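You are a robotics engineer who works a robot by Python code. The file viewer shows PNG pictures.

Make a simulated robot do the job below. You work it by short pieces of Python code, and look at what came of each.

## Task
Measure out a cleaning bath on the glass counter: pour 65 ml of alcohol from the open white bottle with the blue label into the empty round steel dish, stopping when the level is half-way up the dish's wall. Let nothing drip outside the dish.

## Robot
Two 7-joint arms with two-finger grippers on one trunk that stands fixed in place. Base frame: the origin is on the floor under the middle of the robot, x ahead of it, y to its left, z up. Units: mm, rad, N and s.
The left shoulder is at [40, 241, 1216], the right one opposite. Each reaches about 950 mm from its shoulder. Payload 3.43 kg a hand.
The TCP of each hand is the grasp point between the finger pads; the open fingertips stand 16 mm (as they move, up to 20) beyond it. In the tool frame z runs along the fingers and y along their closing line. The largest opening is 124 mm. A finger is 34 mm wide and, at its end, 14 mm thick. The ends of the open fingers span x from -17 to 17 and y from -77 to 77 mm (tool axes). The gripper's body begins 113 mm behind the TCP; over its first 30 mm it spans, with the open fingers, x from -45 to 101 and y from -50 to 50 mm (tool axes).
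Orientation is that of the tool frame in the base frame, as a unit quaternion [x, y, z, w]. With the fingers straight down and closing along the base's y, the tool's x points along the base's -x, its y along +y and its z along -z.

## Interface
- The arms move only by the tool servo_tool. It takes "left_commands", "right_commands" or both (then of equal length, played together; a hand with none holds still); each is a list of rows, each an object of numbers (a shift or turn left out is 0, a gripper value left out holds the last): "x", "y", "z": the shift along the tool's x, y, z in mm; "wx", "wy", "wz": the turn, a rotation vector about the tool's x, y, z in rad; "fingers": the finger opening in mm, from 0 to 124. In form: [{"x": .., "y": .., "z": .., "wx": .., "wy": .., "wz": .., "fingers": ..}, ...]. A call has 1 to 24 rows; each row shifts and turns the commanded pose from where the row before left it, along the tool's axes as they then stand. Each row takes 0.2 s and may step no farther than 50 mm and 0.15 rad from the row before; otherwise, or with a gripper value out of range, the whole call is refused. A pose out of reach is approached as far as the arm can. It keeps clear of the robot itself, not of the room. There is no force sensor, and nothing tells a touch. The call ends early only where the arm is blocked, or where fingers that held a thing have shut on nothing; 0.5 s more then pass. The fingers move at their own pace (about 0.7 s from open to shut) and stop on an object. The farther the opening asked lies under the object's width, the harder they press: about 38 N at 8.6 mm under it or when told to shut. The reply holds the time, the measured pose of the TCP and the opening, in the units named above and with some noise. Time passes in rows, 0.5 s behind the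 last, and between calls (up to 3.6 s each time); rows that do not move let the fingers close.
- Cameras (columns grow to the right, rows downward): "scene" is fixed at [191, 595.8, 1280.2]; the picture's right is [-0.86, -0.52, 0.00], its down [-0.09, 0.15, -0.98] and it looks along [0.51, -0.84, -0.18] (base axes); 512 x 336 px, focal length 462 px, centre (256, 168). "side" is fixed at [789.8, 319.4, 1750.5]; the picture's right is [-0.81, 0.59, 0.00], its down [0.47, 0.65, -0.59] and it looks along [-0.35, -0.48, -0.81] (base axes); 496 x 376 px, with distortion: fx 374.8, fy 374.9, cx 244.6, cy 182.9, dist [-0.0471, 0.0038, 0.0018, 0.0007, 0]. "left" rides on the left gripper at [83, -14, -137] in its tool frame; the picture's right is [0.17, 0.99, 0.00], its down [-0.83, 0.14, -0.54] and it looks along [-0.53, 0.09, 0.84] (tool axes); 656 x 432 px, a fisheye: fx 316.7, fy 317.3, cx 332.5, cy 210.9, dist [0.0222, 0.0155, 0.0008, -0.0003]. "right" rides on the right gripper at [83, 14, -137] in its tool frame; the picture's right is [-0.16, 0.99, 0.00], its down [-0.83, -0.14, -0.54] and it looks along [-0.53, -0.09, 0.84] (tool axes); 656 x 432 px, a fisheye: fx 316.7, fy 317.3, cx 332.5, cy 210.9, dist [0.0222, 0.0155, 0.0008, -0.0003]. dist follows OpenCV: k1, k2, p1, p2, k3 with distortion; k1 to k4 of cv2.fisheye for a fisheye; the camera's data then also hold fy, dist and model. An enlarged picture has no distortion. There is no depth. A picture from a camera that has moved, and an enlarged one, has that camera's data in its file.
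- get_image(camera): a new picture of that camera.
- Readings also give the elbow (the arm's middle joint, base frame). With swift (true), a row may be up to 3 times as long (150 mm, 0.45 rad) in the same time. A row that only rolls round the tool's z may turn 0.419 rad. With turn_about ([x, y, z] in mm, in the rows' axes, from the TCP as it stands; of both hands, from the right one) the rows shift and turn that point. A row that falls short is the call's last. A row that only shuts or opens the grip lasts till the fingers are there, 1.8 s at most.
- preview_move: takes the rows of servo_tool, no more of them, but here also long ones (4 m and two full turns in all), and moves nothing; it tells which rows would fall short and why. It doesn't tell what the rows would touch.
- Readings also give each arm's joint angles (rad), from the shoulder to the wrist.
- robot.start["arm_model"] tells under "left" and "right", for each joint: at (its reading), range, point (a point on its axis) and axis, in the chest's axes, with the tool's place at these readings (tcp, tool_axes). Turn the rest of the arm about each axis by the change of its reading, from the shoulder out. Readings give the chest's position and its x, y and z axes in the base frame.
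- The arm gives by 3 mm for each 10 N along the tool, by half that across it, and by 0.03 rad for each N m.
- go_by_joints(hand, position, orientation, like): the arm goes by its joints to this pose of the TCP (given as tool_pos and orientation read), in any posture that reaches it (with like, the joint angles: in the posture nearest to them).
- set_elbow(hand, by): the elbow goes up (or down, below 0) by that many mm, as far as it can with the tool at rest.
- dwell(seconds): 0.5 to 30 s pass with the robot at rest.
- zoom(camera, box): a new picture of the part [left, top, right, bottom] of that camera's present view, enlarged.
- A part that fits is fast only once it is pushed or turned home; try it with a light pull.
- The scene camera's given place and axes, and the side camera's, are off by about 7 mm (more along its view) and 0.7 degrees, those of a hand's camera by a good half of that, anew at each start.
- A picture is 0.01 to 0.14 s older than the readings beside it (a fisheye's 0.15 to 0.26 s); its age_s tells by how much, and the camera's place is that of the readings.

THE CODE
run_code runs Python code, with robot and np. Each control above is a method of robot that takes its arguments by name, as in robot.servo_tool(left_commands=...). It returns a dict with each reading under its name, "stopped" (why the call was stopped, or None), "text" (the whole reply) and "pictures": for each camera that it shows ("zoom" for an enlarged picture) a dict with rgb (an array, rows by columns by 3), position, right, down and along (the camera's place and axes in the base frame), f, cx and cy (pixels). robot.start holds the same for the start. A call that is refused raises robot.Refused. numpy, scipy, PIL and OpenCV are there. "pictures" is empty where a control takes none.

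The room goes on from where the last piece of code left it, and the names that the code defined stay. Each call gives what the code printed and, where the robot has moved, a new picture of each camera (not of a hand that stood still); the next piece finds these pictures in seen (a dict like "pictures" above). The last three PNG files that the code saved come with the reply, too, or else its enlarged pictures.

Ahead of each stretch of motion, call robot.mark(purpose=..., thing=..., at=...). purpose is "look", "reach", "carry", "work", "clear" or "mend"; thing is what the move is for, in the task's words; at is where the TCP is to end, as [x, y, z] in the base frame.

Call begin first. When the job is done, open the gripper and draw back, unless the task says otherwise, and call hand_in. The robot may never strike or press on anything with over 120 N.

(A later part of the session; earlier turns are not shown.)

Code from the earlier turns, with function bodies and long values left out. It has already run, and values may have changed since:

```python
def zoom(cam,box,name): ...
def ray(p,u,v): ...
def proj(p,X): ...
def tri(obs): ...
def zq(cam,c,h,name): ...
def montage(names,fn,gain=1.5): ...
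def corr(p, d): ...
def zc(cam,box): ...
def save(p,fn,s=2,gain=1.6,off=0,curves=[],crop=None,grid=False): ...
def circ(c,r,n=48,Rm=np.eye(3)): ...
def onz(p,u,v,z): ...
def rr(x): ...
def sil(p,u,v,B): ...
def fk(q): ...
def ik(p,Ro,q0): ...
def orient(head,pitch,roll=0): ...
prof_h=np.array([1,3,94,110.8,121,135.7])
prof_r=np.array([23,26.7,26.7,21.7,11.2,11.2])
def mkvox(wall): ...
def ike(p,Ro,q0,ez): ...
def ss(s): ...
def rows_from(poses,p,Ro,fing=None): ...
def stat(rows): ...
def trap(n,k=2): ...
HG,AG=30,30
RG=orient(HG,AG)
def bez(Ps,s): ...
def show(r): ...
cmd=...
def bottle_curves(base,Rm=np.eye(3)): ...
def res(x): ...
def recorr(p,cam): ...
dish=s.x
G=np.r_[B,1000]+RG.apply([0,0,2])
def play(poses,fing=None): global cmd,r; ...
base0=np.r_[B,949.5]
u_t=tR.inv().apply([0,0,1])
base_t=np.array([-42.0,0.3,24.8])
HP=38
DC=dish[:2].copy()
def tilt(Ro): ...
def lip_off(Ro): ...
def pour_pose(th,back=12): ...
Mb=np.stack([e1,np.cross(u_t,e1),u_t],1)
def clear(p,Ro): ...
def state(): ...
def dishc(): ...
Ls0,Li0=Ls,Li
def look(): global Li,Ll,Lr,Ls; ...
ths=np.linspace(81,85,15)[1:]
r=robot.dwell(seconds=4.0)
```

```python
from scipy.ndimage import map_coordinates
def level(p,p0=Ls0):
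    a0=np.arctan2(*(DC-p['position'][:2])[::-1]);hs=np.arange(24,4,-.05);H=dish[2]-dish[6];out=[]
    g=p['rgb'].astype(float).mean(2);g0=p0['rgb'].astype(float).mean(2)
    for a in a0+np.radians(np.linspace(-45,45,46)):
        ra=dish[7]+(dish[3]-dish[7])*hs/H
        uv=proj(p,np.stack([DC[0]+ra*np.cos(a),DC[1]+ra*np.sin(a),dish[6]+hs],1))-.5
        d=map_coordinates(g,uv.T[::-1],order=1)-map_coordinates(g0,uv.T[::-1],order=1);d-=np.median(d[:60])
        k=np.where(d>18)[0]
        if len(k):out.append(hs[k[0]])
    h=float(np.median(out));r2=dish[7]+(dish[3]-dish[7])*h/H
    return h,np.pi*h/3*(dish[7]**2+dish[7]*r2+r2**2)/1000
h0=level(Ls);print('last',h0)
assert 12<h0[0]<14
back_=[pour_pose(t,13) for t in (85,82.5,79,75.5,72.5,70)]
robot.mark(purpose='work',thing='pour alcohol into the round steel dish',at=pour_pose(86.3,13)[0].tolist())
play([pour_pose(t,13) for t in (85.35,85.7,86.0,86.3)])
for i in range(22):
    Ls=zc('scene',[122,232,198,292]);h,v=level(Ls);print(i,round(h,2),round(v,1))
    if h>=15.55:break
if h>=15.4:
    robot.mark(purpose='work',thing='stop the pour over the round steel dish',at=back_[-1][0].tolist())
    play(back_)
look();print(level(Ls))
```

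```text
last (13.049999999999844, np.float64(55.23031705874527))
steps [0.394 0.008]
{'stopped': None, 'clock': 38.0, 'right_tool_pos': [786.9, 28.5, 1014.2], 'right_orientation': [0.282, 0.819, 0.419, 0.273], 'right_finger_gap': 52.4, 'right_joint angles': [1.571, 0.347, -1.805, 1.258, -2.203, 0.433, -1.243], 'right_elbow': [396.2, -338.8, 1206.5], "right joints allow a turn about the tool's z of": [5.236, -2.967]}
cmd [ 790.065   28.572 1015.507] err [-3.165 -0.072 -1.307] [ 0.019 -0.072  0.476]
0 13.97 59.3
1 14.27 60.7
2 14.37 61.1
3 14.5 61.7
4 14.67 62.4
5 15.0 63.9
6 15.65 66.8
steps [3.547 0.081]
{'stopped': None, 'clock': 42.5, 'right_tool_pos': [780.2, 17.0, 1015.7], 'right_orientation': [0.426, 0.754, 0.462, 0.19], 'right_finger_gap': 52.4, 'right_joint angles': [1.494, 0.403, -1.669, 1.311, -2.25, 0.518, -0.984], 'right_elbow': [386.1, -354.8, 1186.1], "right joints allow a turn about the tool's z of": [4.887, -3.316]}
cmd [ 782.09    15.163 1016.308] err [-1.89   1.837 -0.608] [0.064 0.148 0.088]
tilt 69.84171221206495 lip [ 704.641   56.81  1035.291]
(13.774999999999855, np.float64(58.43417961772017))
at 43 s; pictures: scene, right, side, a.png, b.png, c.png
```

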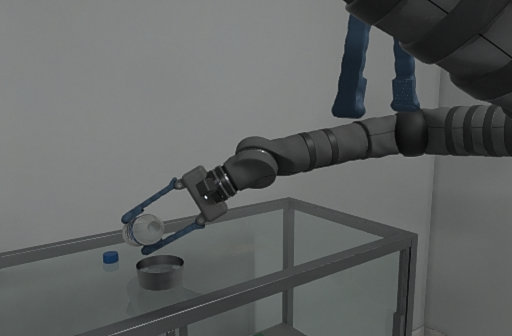

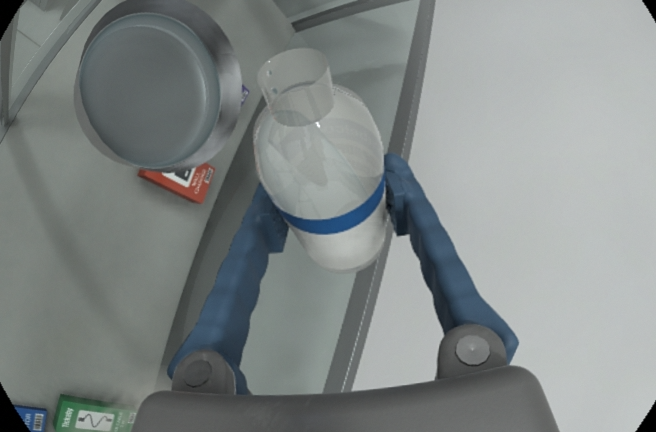

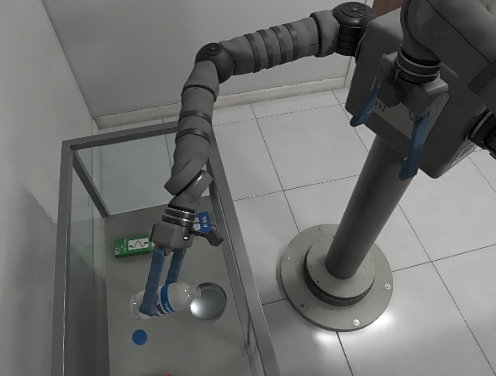

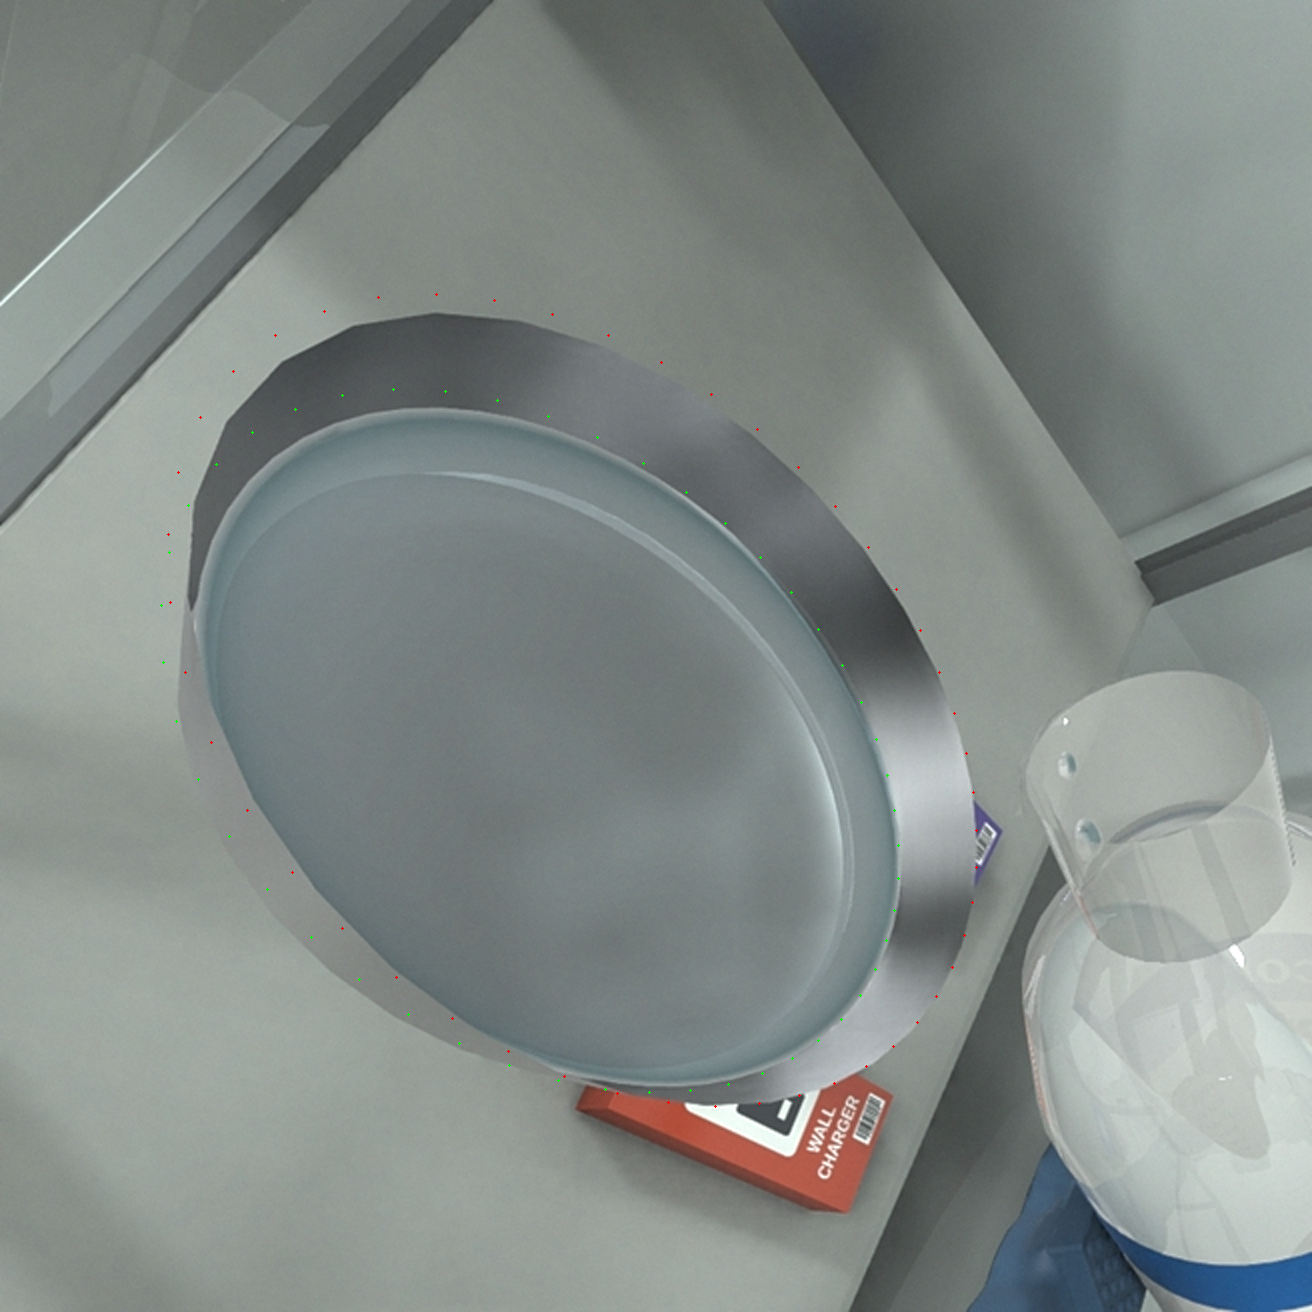

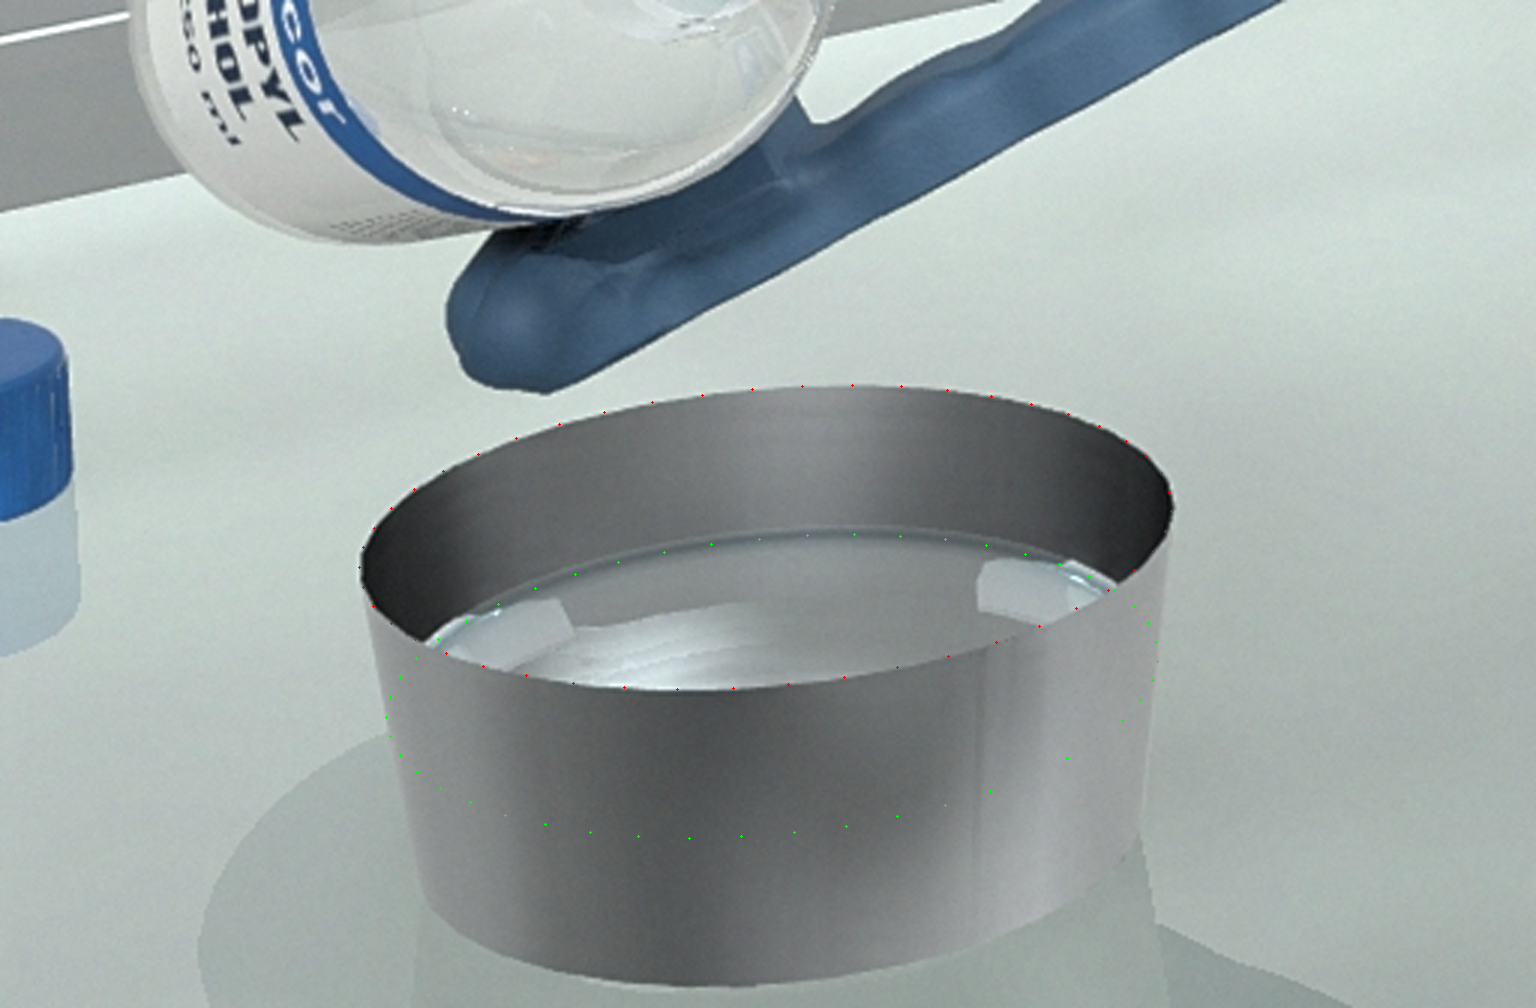

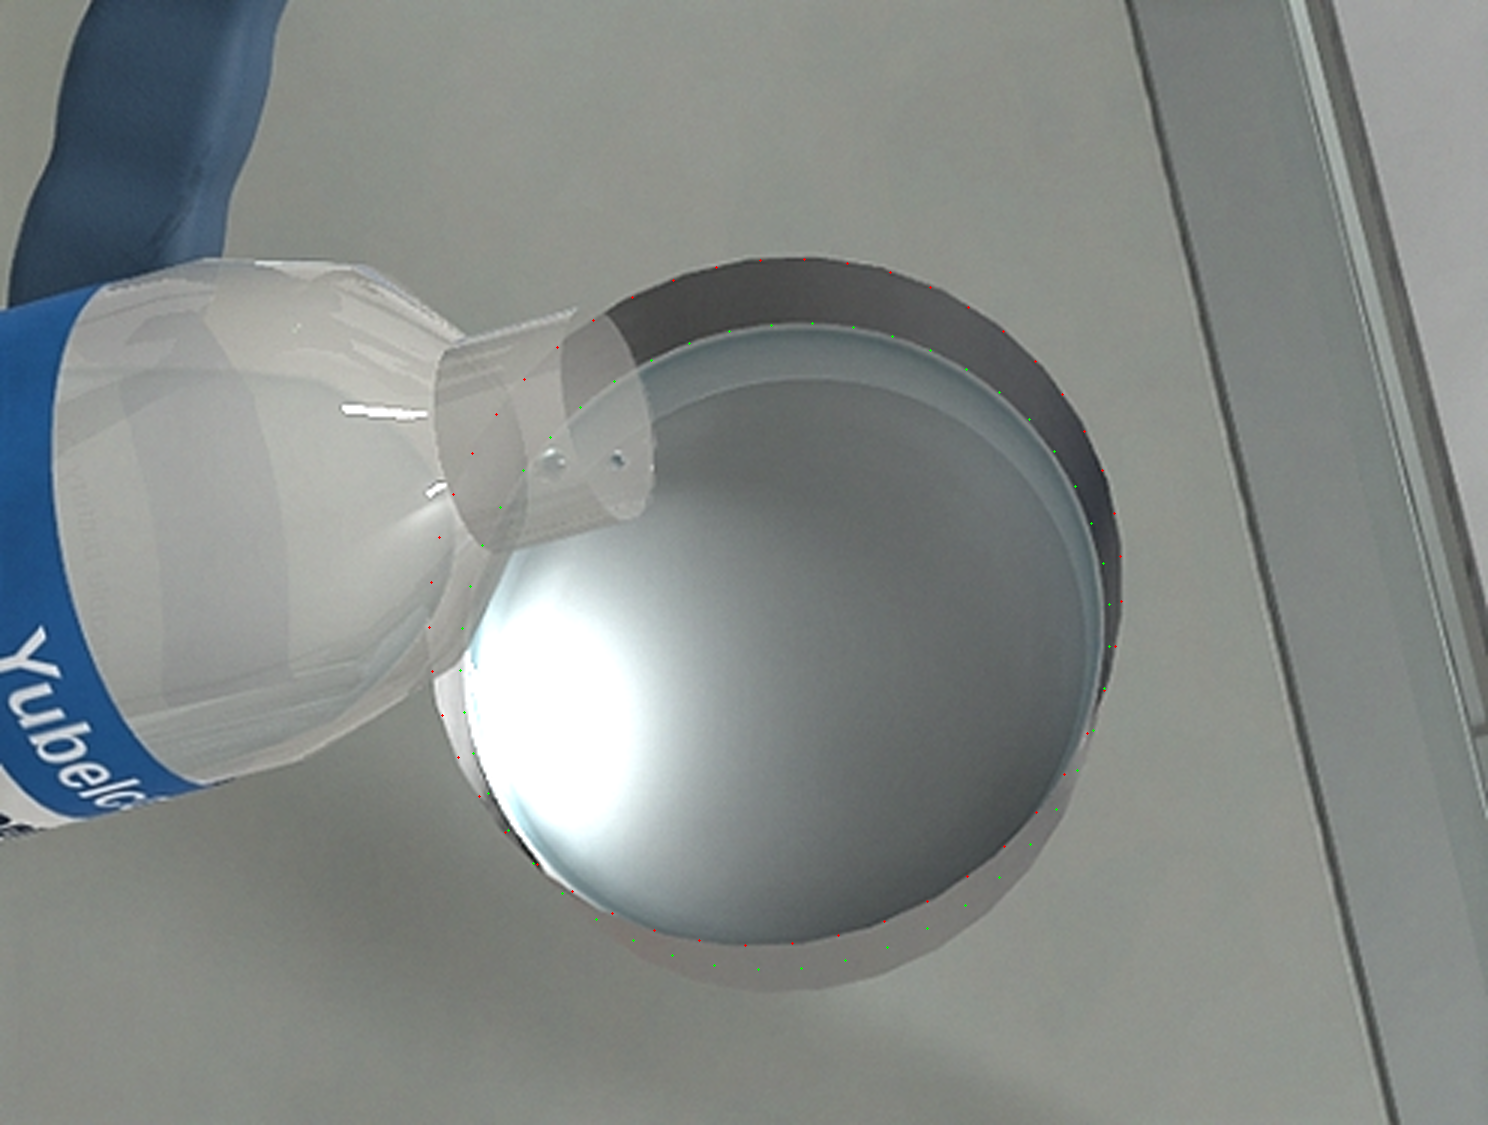

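```python
tp,tR=state();th=tilt(tR)
vx,vh=mkvox(.5);V0=(vh<80.2).sum();zz=np.sort(vh*np.cos(np.radians(th))-vx*np.sin(np.radians(th)))
bw=tp+tR.apply(base_t)
surf=tp+tR.apply(np.vstack([circ(base_t+u_t*h,np.interp(h,prof_h,prof_r)-.5,1440,Mb) for h in np.arange(84,125,.7)]))
cur=[]
for out in (50,65,80):
    zl=bw[2]+zz[V0-out*8000];cur.append(surf[np.abs(surf[:,2]-zl)<.04]);print(out,zl)
save(zc('scene',[110,203,180,257]),'a.png',3,2.2,20,cur)
save(zc('side',[150,270,212,325]),'b.png',3,2.5,50,cur)
save(zc('left',[270,262,350,342]),'c.png',2,1.8,0,dishc())
```

```text
tilt 69.84171221206495 lip [ 704.641   56.81  1035.291]
50 1018.9480032715269
65 1016.1082442397267
80 1013.1841538309482
at 43 s; pictures: a.png, b.png, c.png
```

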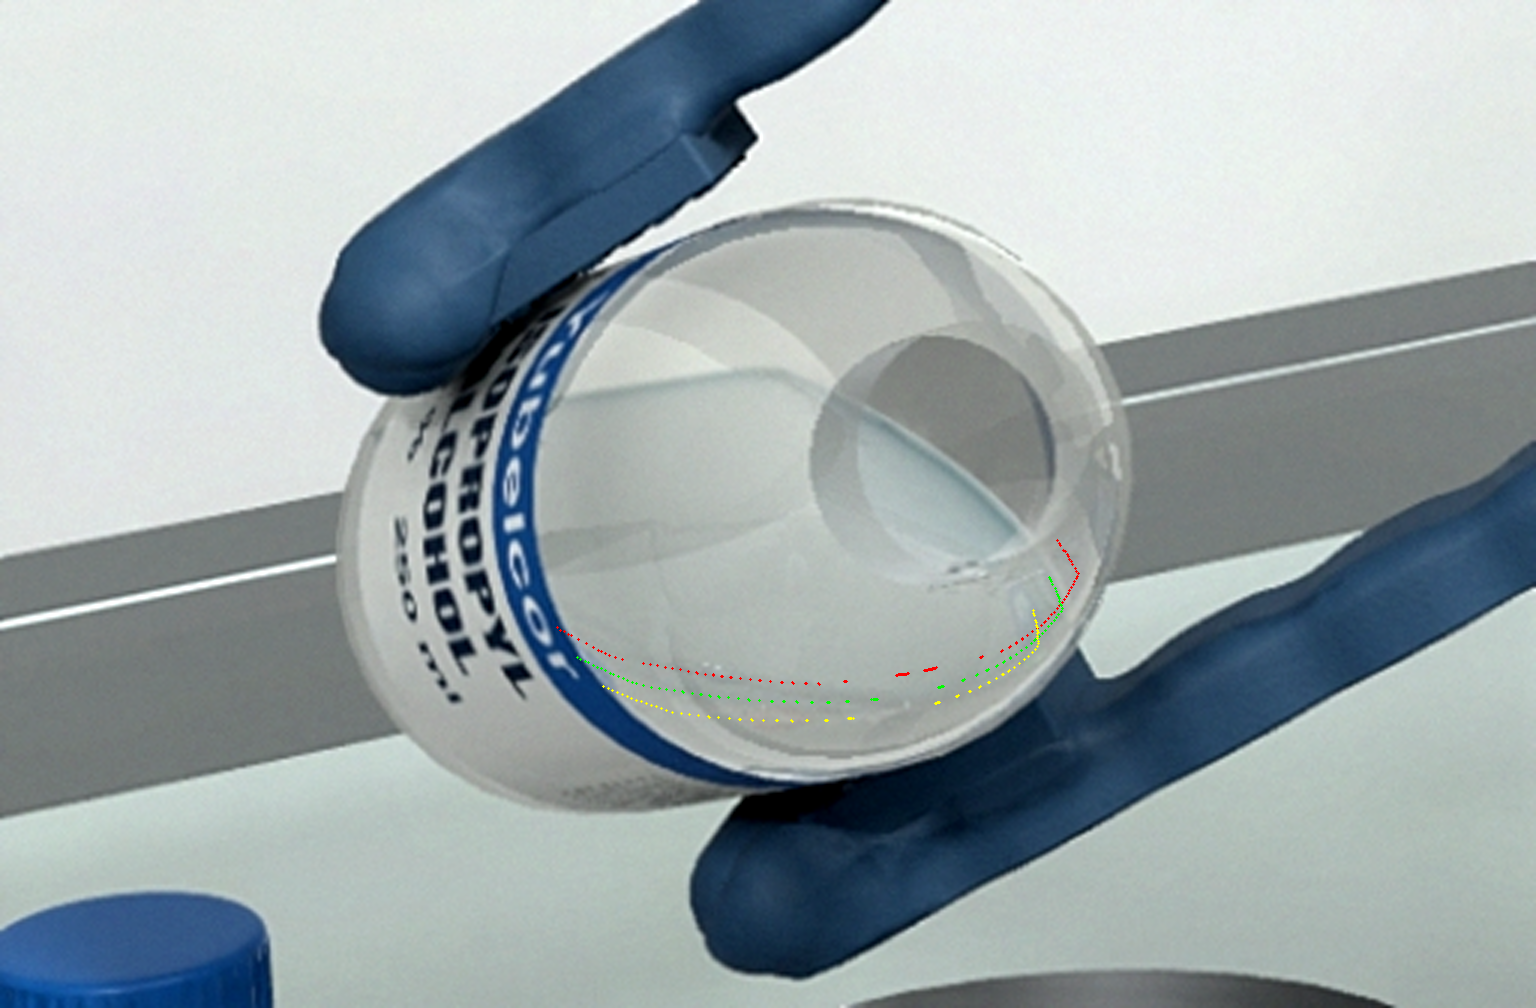

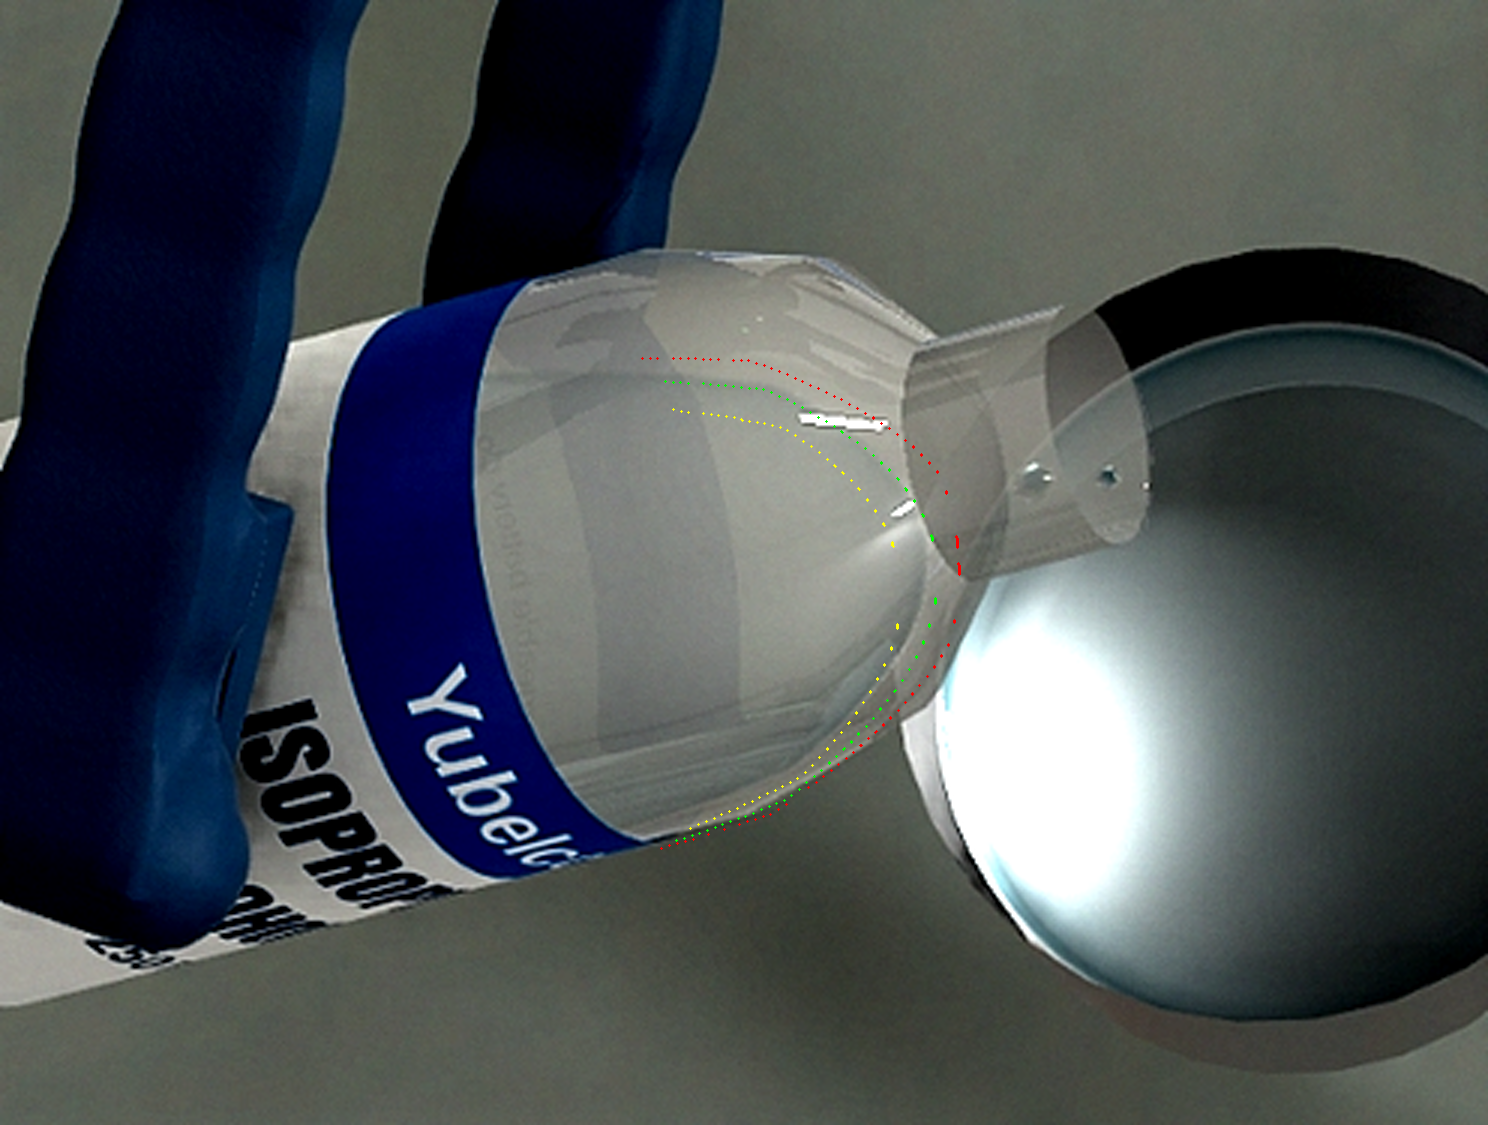

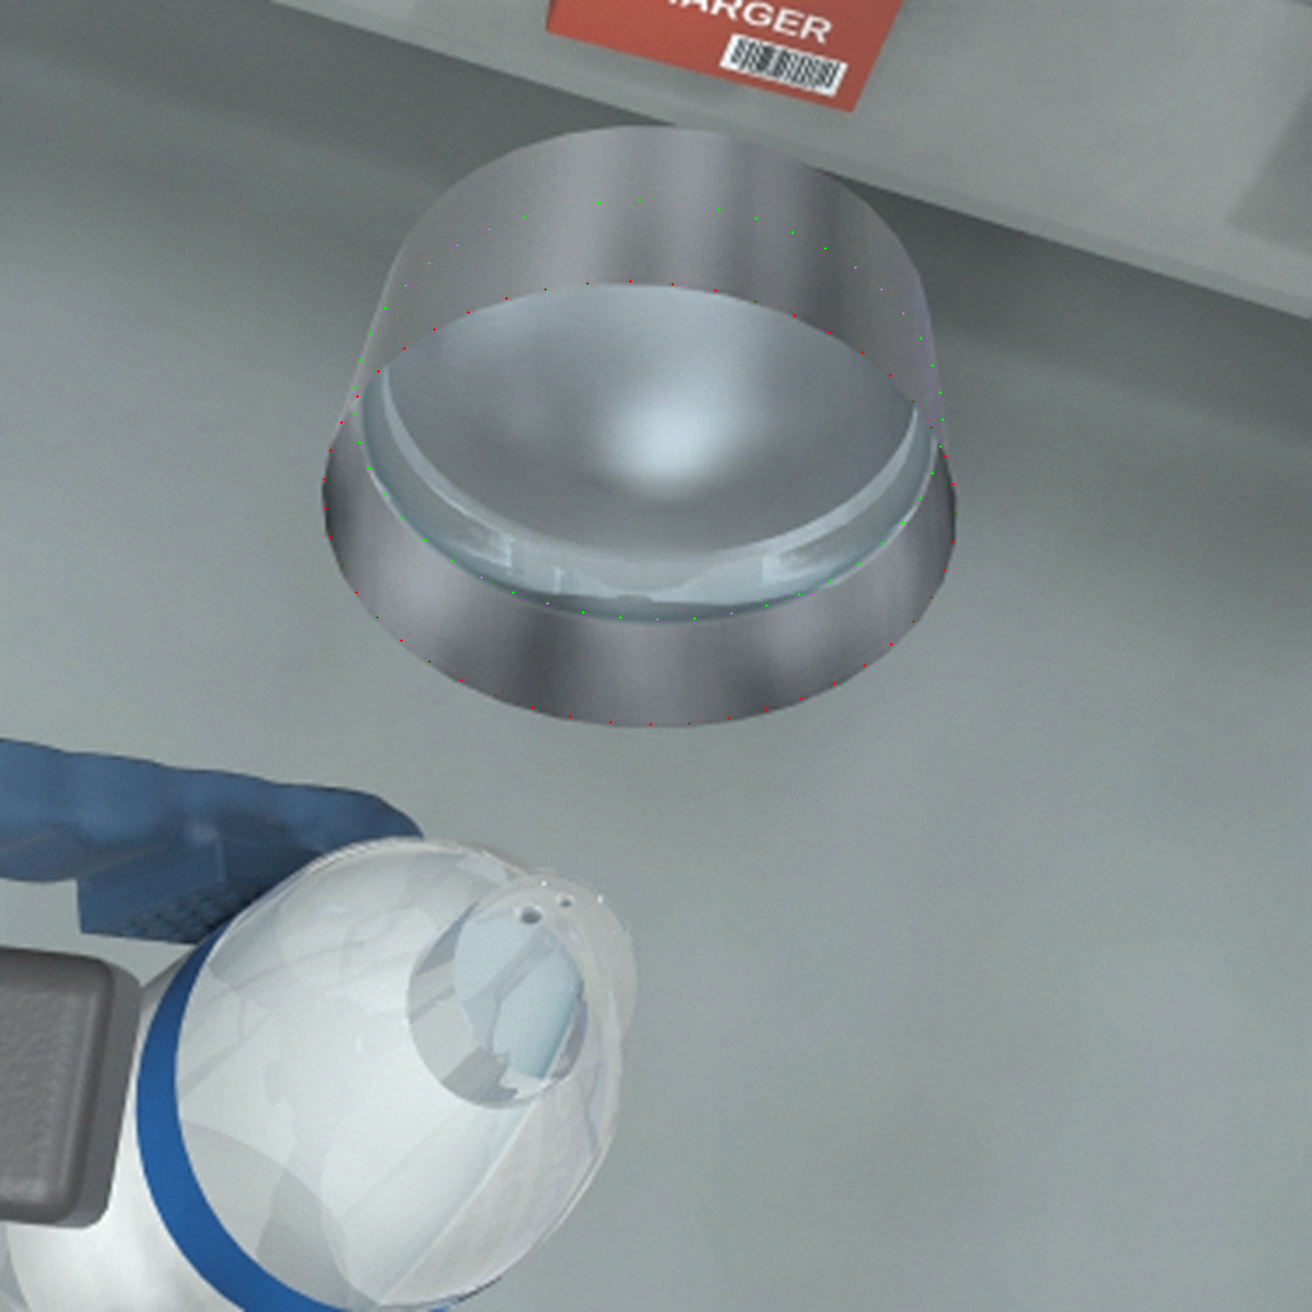

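```python
ret=[pour_pose(t,13) for t in (67,62,56,50)]
pE,RE=ret[-1];rhoE=np.degrees((orient(HP,30).inv()*RE).as_rotvec()[2])
v=np.array([.3,.6,.9]+[1]*11+[.85,.7,.55,.4,.25,.12]);sv=np.cumsum(v)/v.sum()
for i,s_ in enumerate(sv):
    k=np.clip((i+1)/13,0,1);f=1-(1.5*k-.5*k**3)
    ret.append((bez([pE,pE+[0,-150,25],G+[0,0,75],G],s_),orient(HP+(HG-HP)*ss((s_-.42)/.5),30,rhoE*f)))
for c in ret:print(c[0].round(),round(tilt(c[1])),clear(*c))
assert stat(rows_from(ret,*cmd))[1]<.15 and np.min([clear(*c) for c in ret[:-5]])>12
robot.mark(purpose='carry',thing='open white bottle with the blue label',at=G.tolist())
play(ret)
save(zc('scene',[240,166,310,246]),'b.png',3,2,0,bottle_curves(base0))
save(zc('side',[100,140,175,215]),'c.png',3,1.6,0,bottle_curves(base0))
```

```text
[ 780.   14. 1018.] 67 [26. 19. 27. 25. 26.]
[ 776.   12. 1020.] 62 [26. 20. 31. 21. 31.]
[ 771.   10. 1024.] 56 [27. 24. 35. 17. 36.]
[ 765.   10. 1028.] 50 [29. 29. 37. 16. 43.]
[ 765.    2. 1029.] 44 [29. 31. 42. 21. 47.]
[ 764.  -16. 1032.] 39 [30. 36. 53. 31. 58.]
[ 762.  -41. 1036.] 33 [34. 42. 71. 48. 79.]
[ 758.  -70. 1040.] 28 [ 37.  49.  93.  69. 104.]
[ 752.  -98. 1044.] 23 [ 41.  55. 115.  92. 130.]
[ 745. -125. 1047.] 18 [ 44.  61. 137. 116. 156.]
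[ 737. -150. 1049.] 14 [ 47.  66. 159. 139. 181.]
[ 729. -175. 1051.] 10 [ 49.  70. 180. 162. 206.]
[ 720. -198. 1051.] 7 [ 50.  72. 199. 183. 229.]
[ 712. -219. 1050.] 4 [ 50.  73. 218. 202. 250.]
[ 704. -238. 1048.] 2 [ 49.  73. 235. 220. 268.]
[ 696. -255. 1044.] 1 [ 45.  70. 251. 235. 283.]
[ 689. -269. 1038.] 0 [ 40.  65. 264. 247. 296.]
[ 683. -281. 1031.] 0 [ 33.  57. 276. 257. 306.]
[ 679. -288. 1023.] 0 [ 25.  50. 283. 263. 312.]
[ 677. -292. 1016.] 0 [ 18.  42. 287. 266. 315.]
[ 676. -294. 1009.] 0 [ 11.  36. 290. 267. 316.]
[ 675. -295. 1004.] 0 [  6.  30. 290. 268. 316.]
[ 675. -295. 1001.] 0 [  2.  27. 291. 268. 316.]
[ 675. -295.  999.] 0 [  1.  25. 291. 268. 316.]
steps [28.976  0.128]
{'stopped': None, 'clock': 47.8, 'right_tool_pos': [674.6, -293.6, 998.7], 'right_orientation': [0.837, 0.226, 0.481, -0.131], 'right_finger_gap': 52.4, 'right_joint angles': [1.08, 1.154, -1.208, 1.785, -2.058, 0.56, 0.017], 'right_elbow': [203.3, -560.0, 1145.4], "right joints allow a turn about the tool's z of": [4.014, -4.363]}
cmd [ 675.106 -295.214  999.   ] err [-0.506  1.614 -0.3  ] [ 0.298 -0.202 -0.048]
at 48 s; pictures: scene, right, side, b.png, c.png
```

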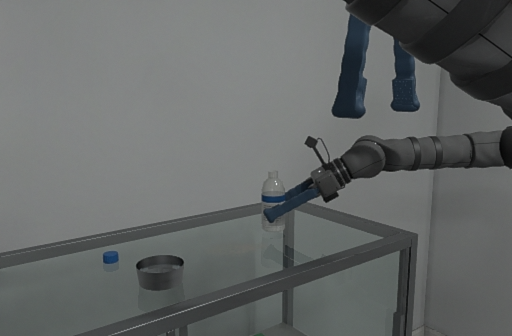

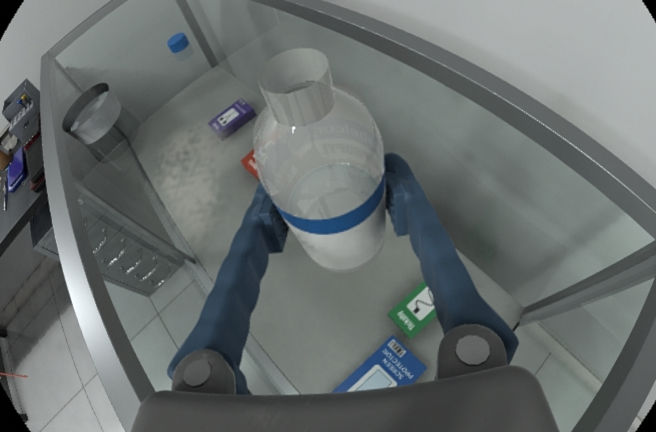

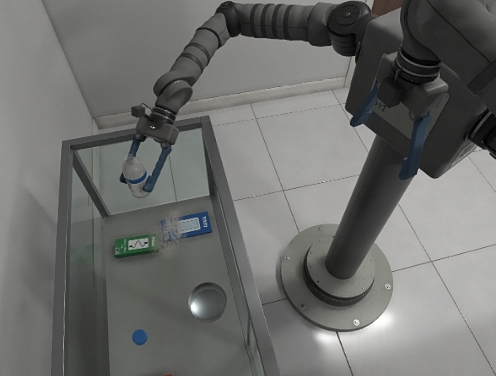

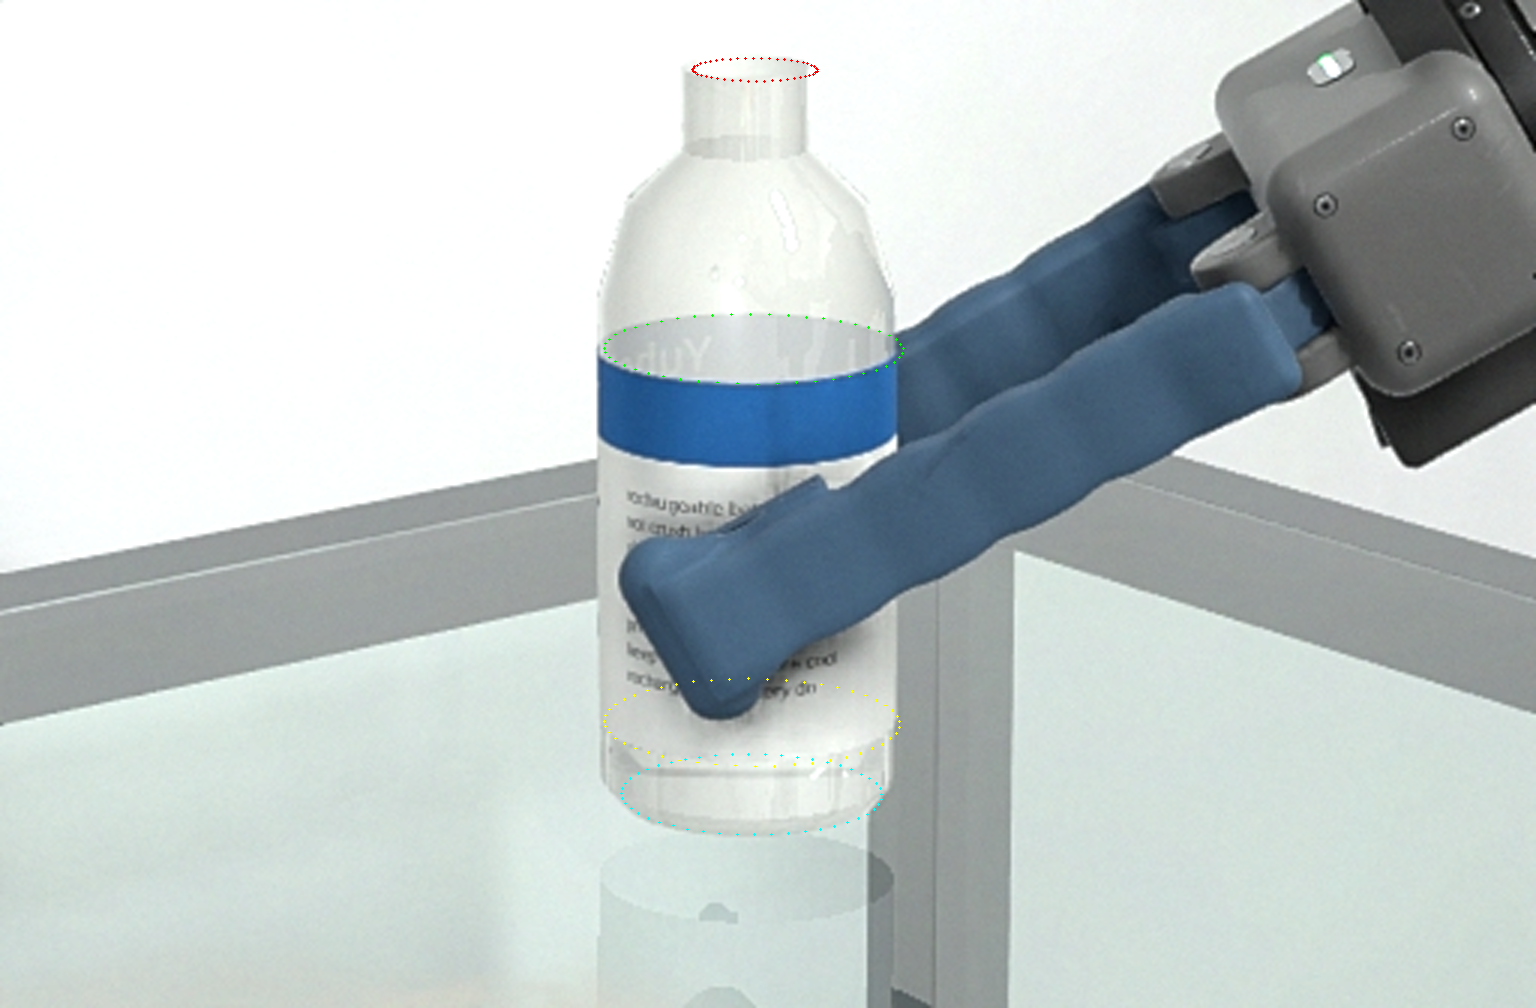

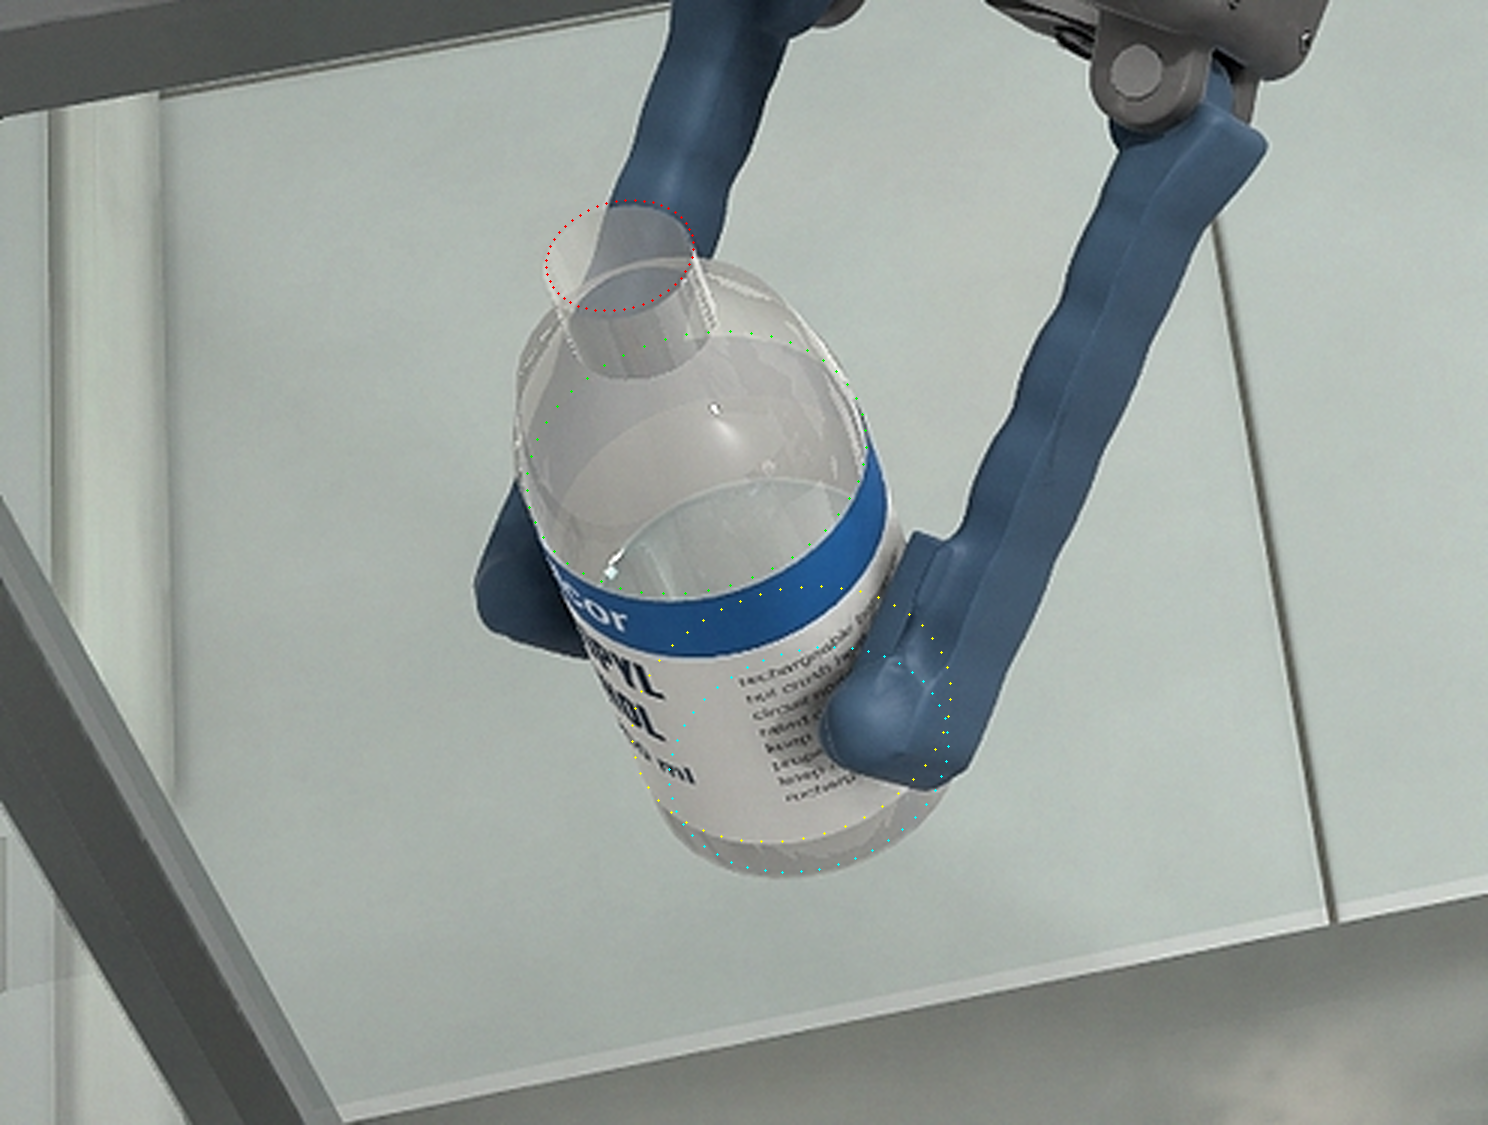

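```python
end=G-RG.apply([0,0,150])+[0,0,35]
robot.mark(purpose='clear',thing='open white bottle with the blue label',at=end.tolist())
poses=[(G,RG)]+[(bez([G,G-RG.apply([0,0,90]),end],s_),RG) for s_ in trap(8)]
play(poses,[100]+[None]*8)
save(zc('scene',[85,160,315,320]),'a.png',3,1.8,0)
save(zc('side',[110,140,260,360]),'b.png',3,1.6,0)
save(zc('scene',[112,240,208,304]),'c.png',3,2,0,dishc())
```

```text
steps [29.068  0.   ]
{'stopped': None, 'clock': 50.9, 'right_tool_pos': [561.7, -360.1, 1108.7], 'right_orientation': [0.836, 0.225, 0.483, -0.131], 'right_finger_gap': 99.8, 'right_joint angles': [1.133, 1.555, -1.082, 2.084, -1.723, 0.663, -0.169], 'right_elbow': [76.3, -609.6, 1213.3], "right joints allow a turn about the tool's z of": [3.142, -2.793]}
cmd [ 562.606 -360.166 1109.   ] err [-0.906  0.066 -0.3  ] [ 0.207  0.06  -0.008]
at 51 s; pictures: scene, right, side, a.png, b.png, c.png
```

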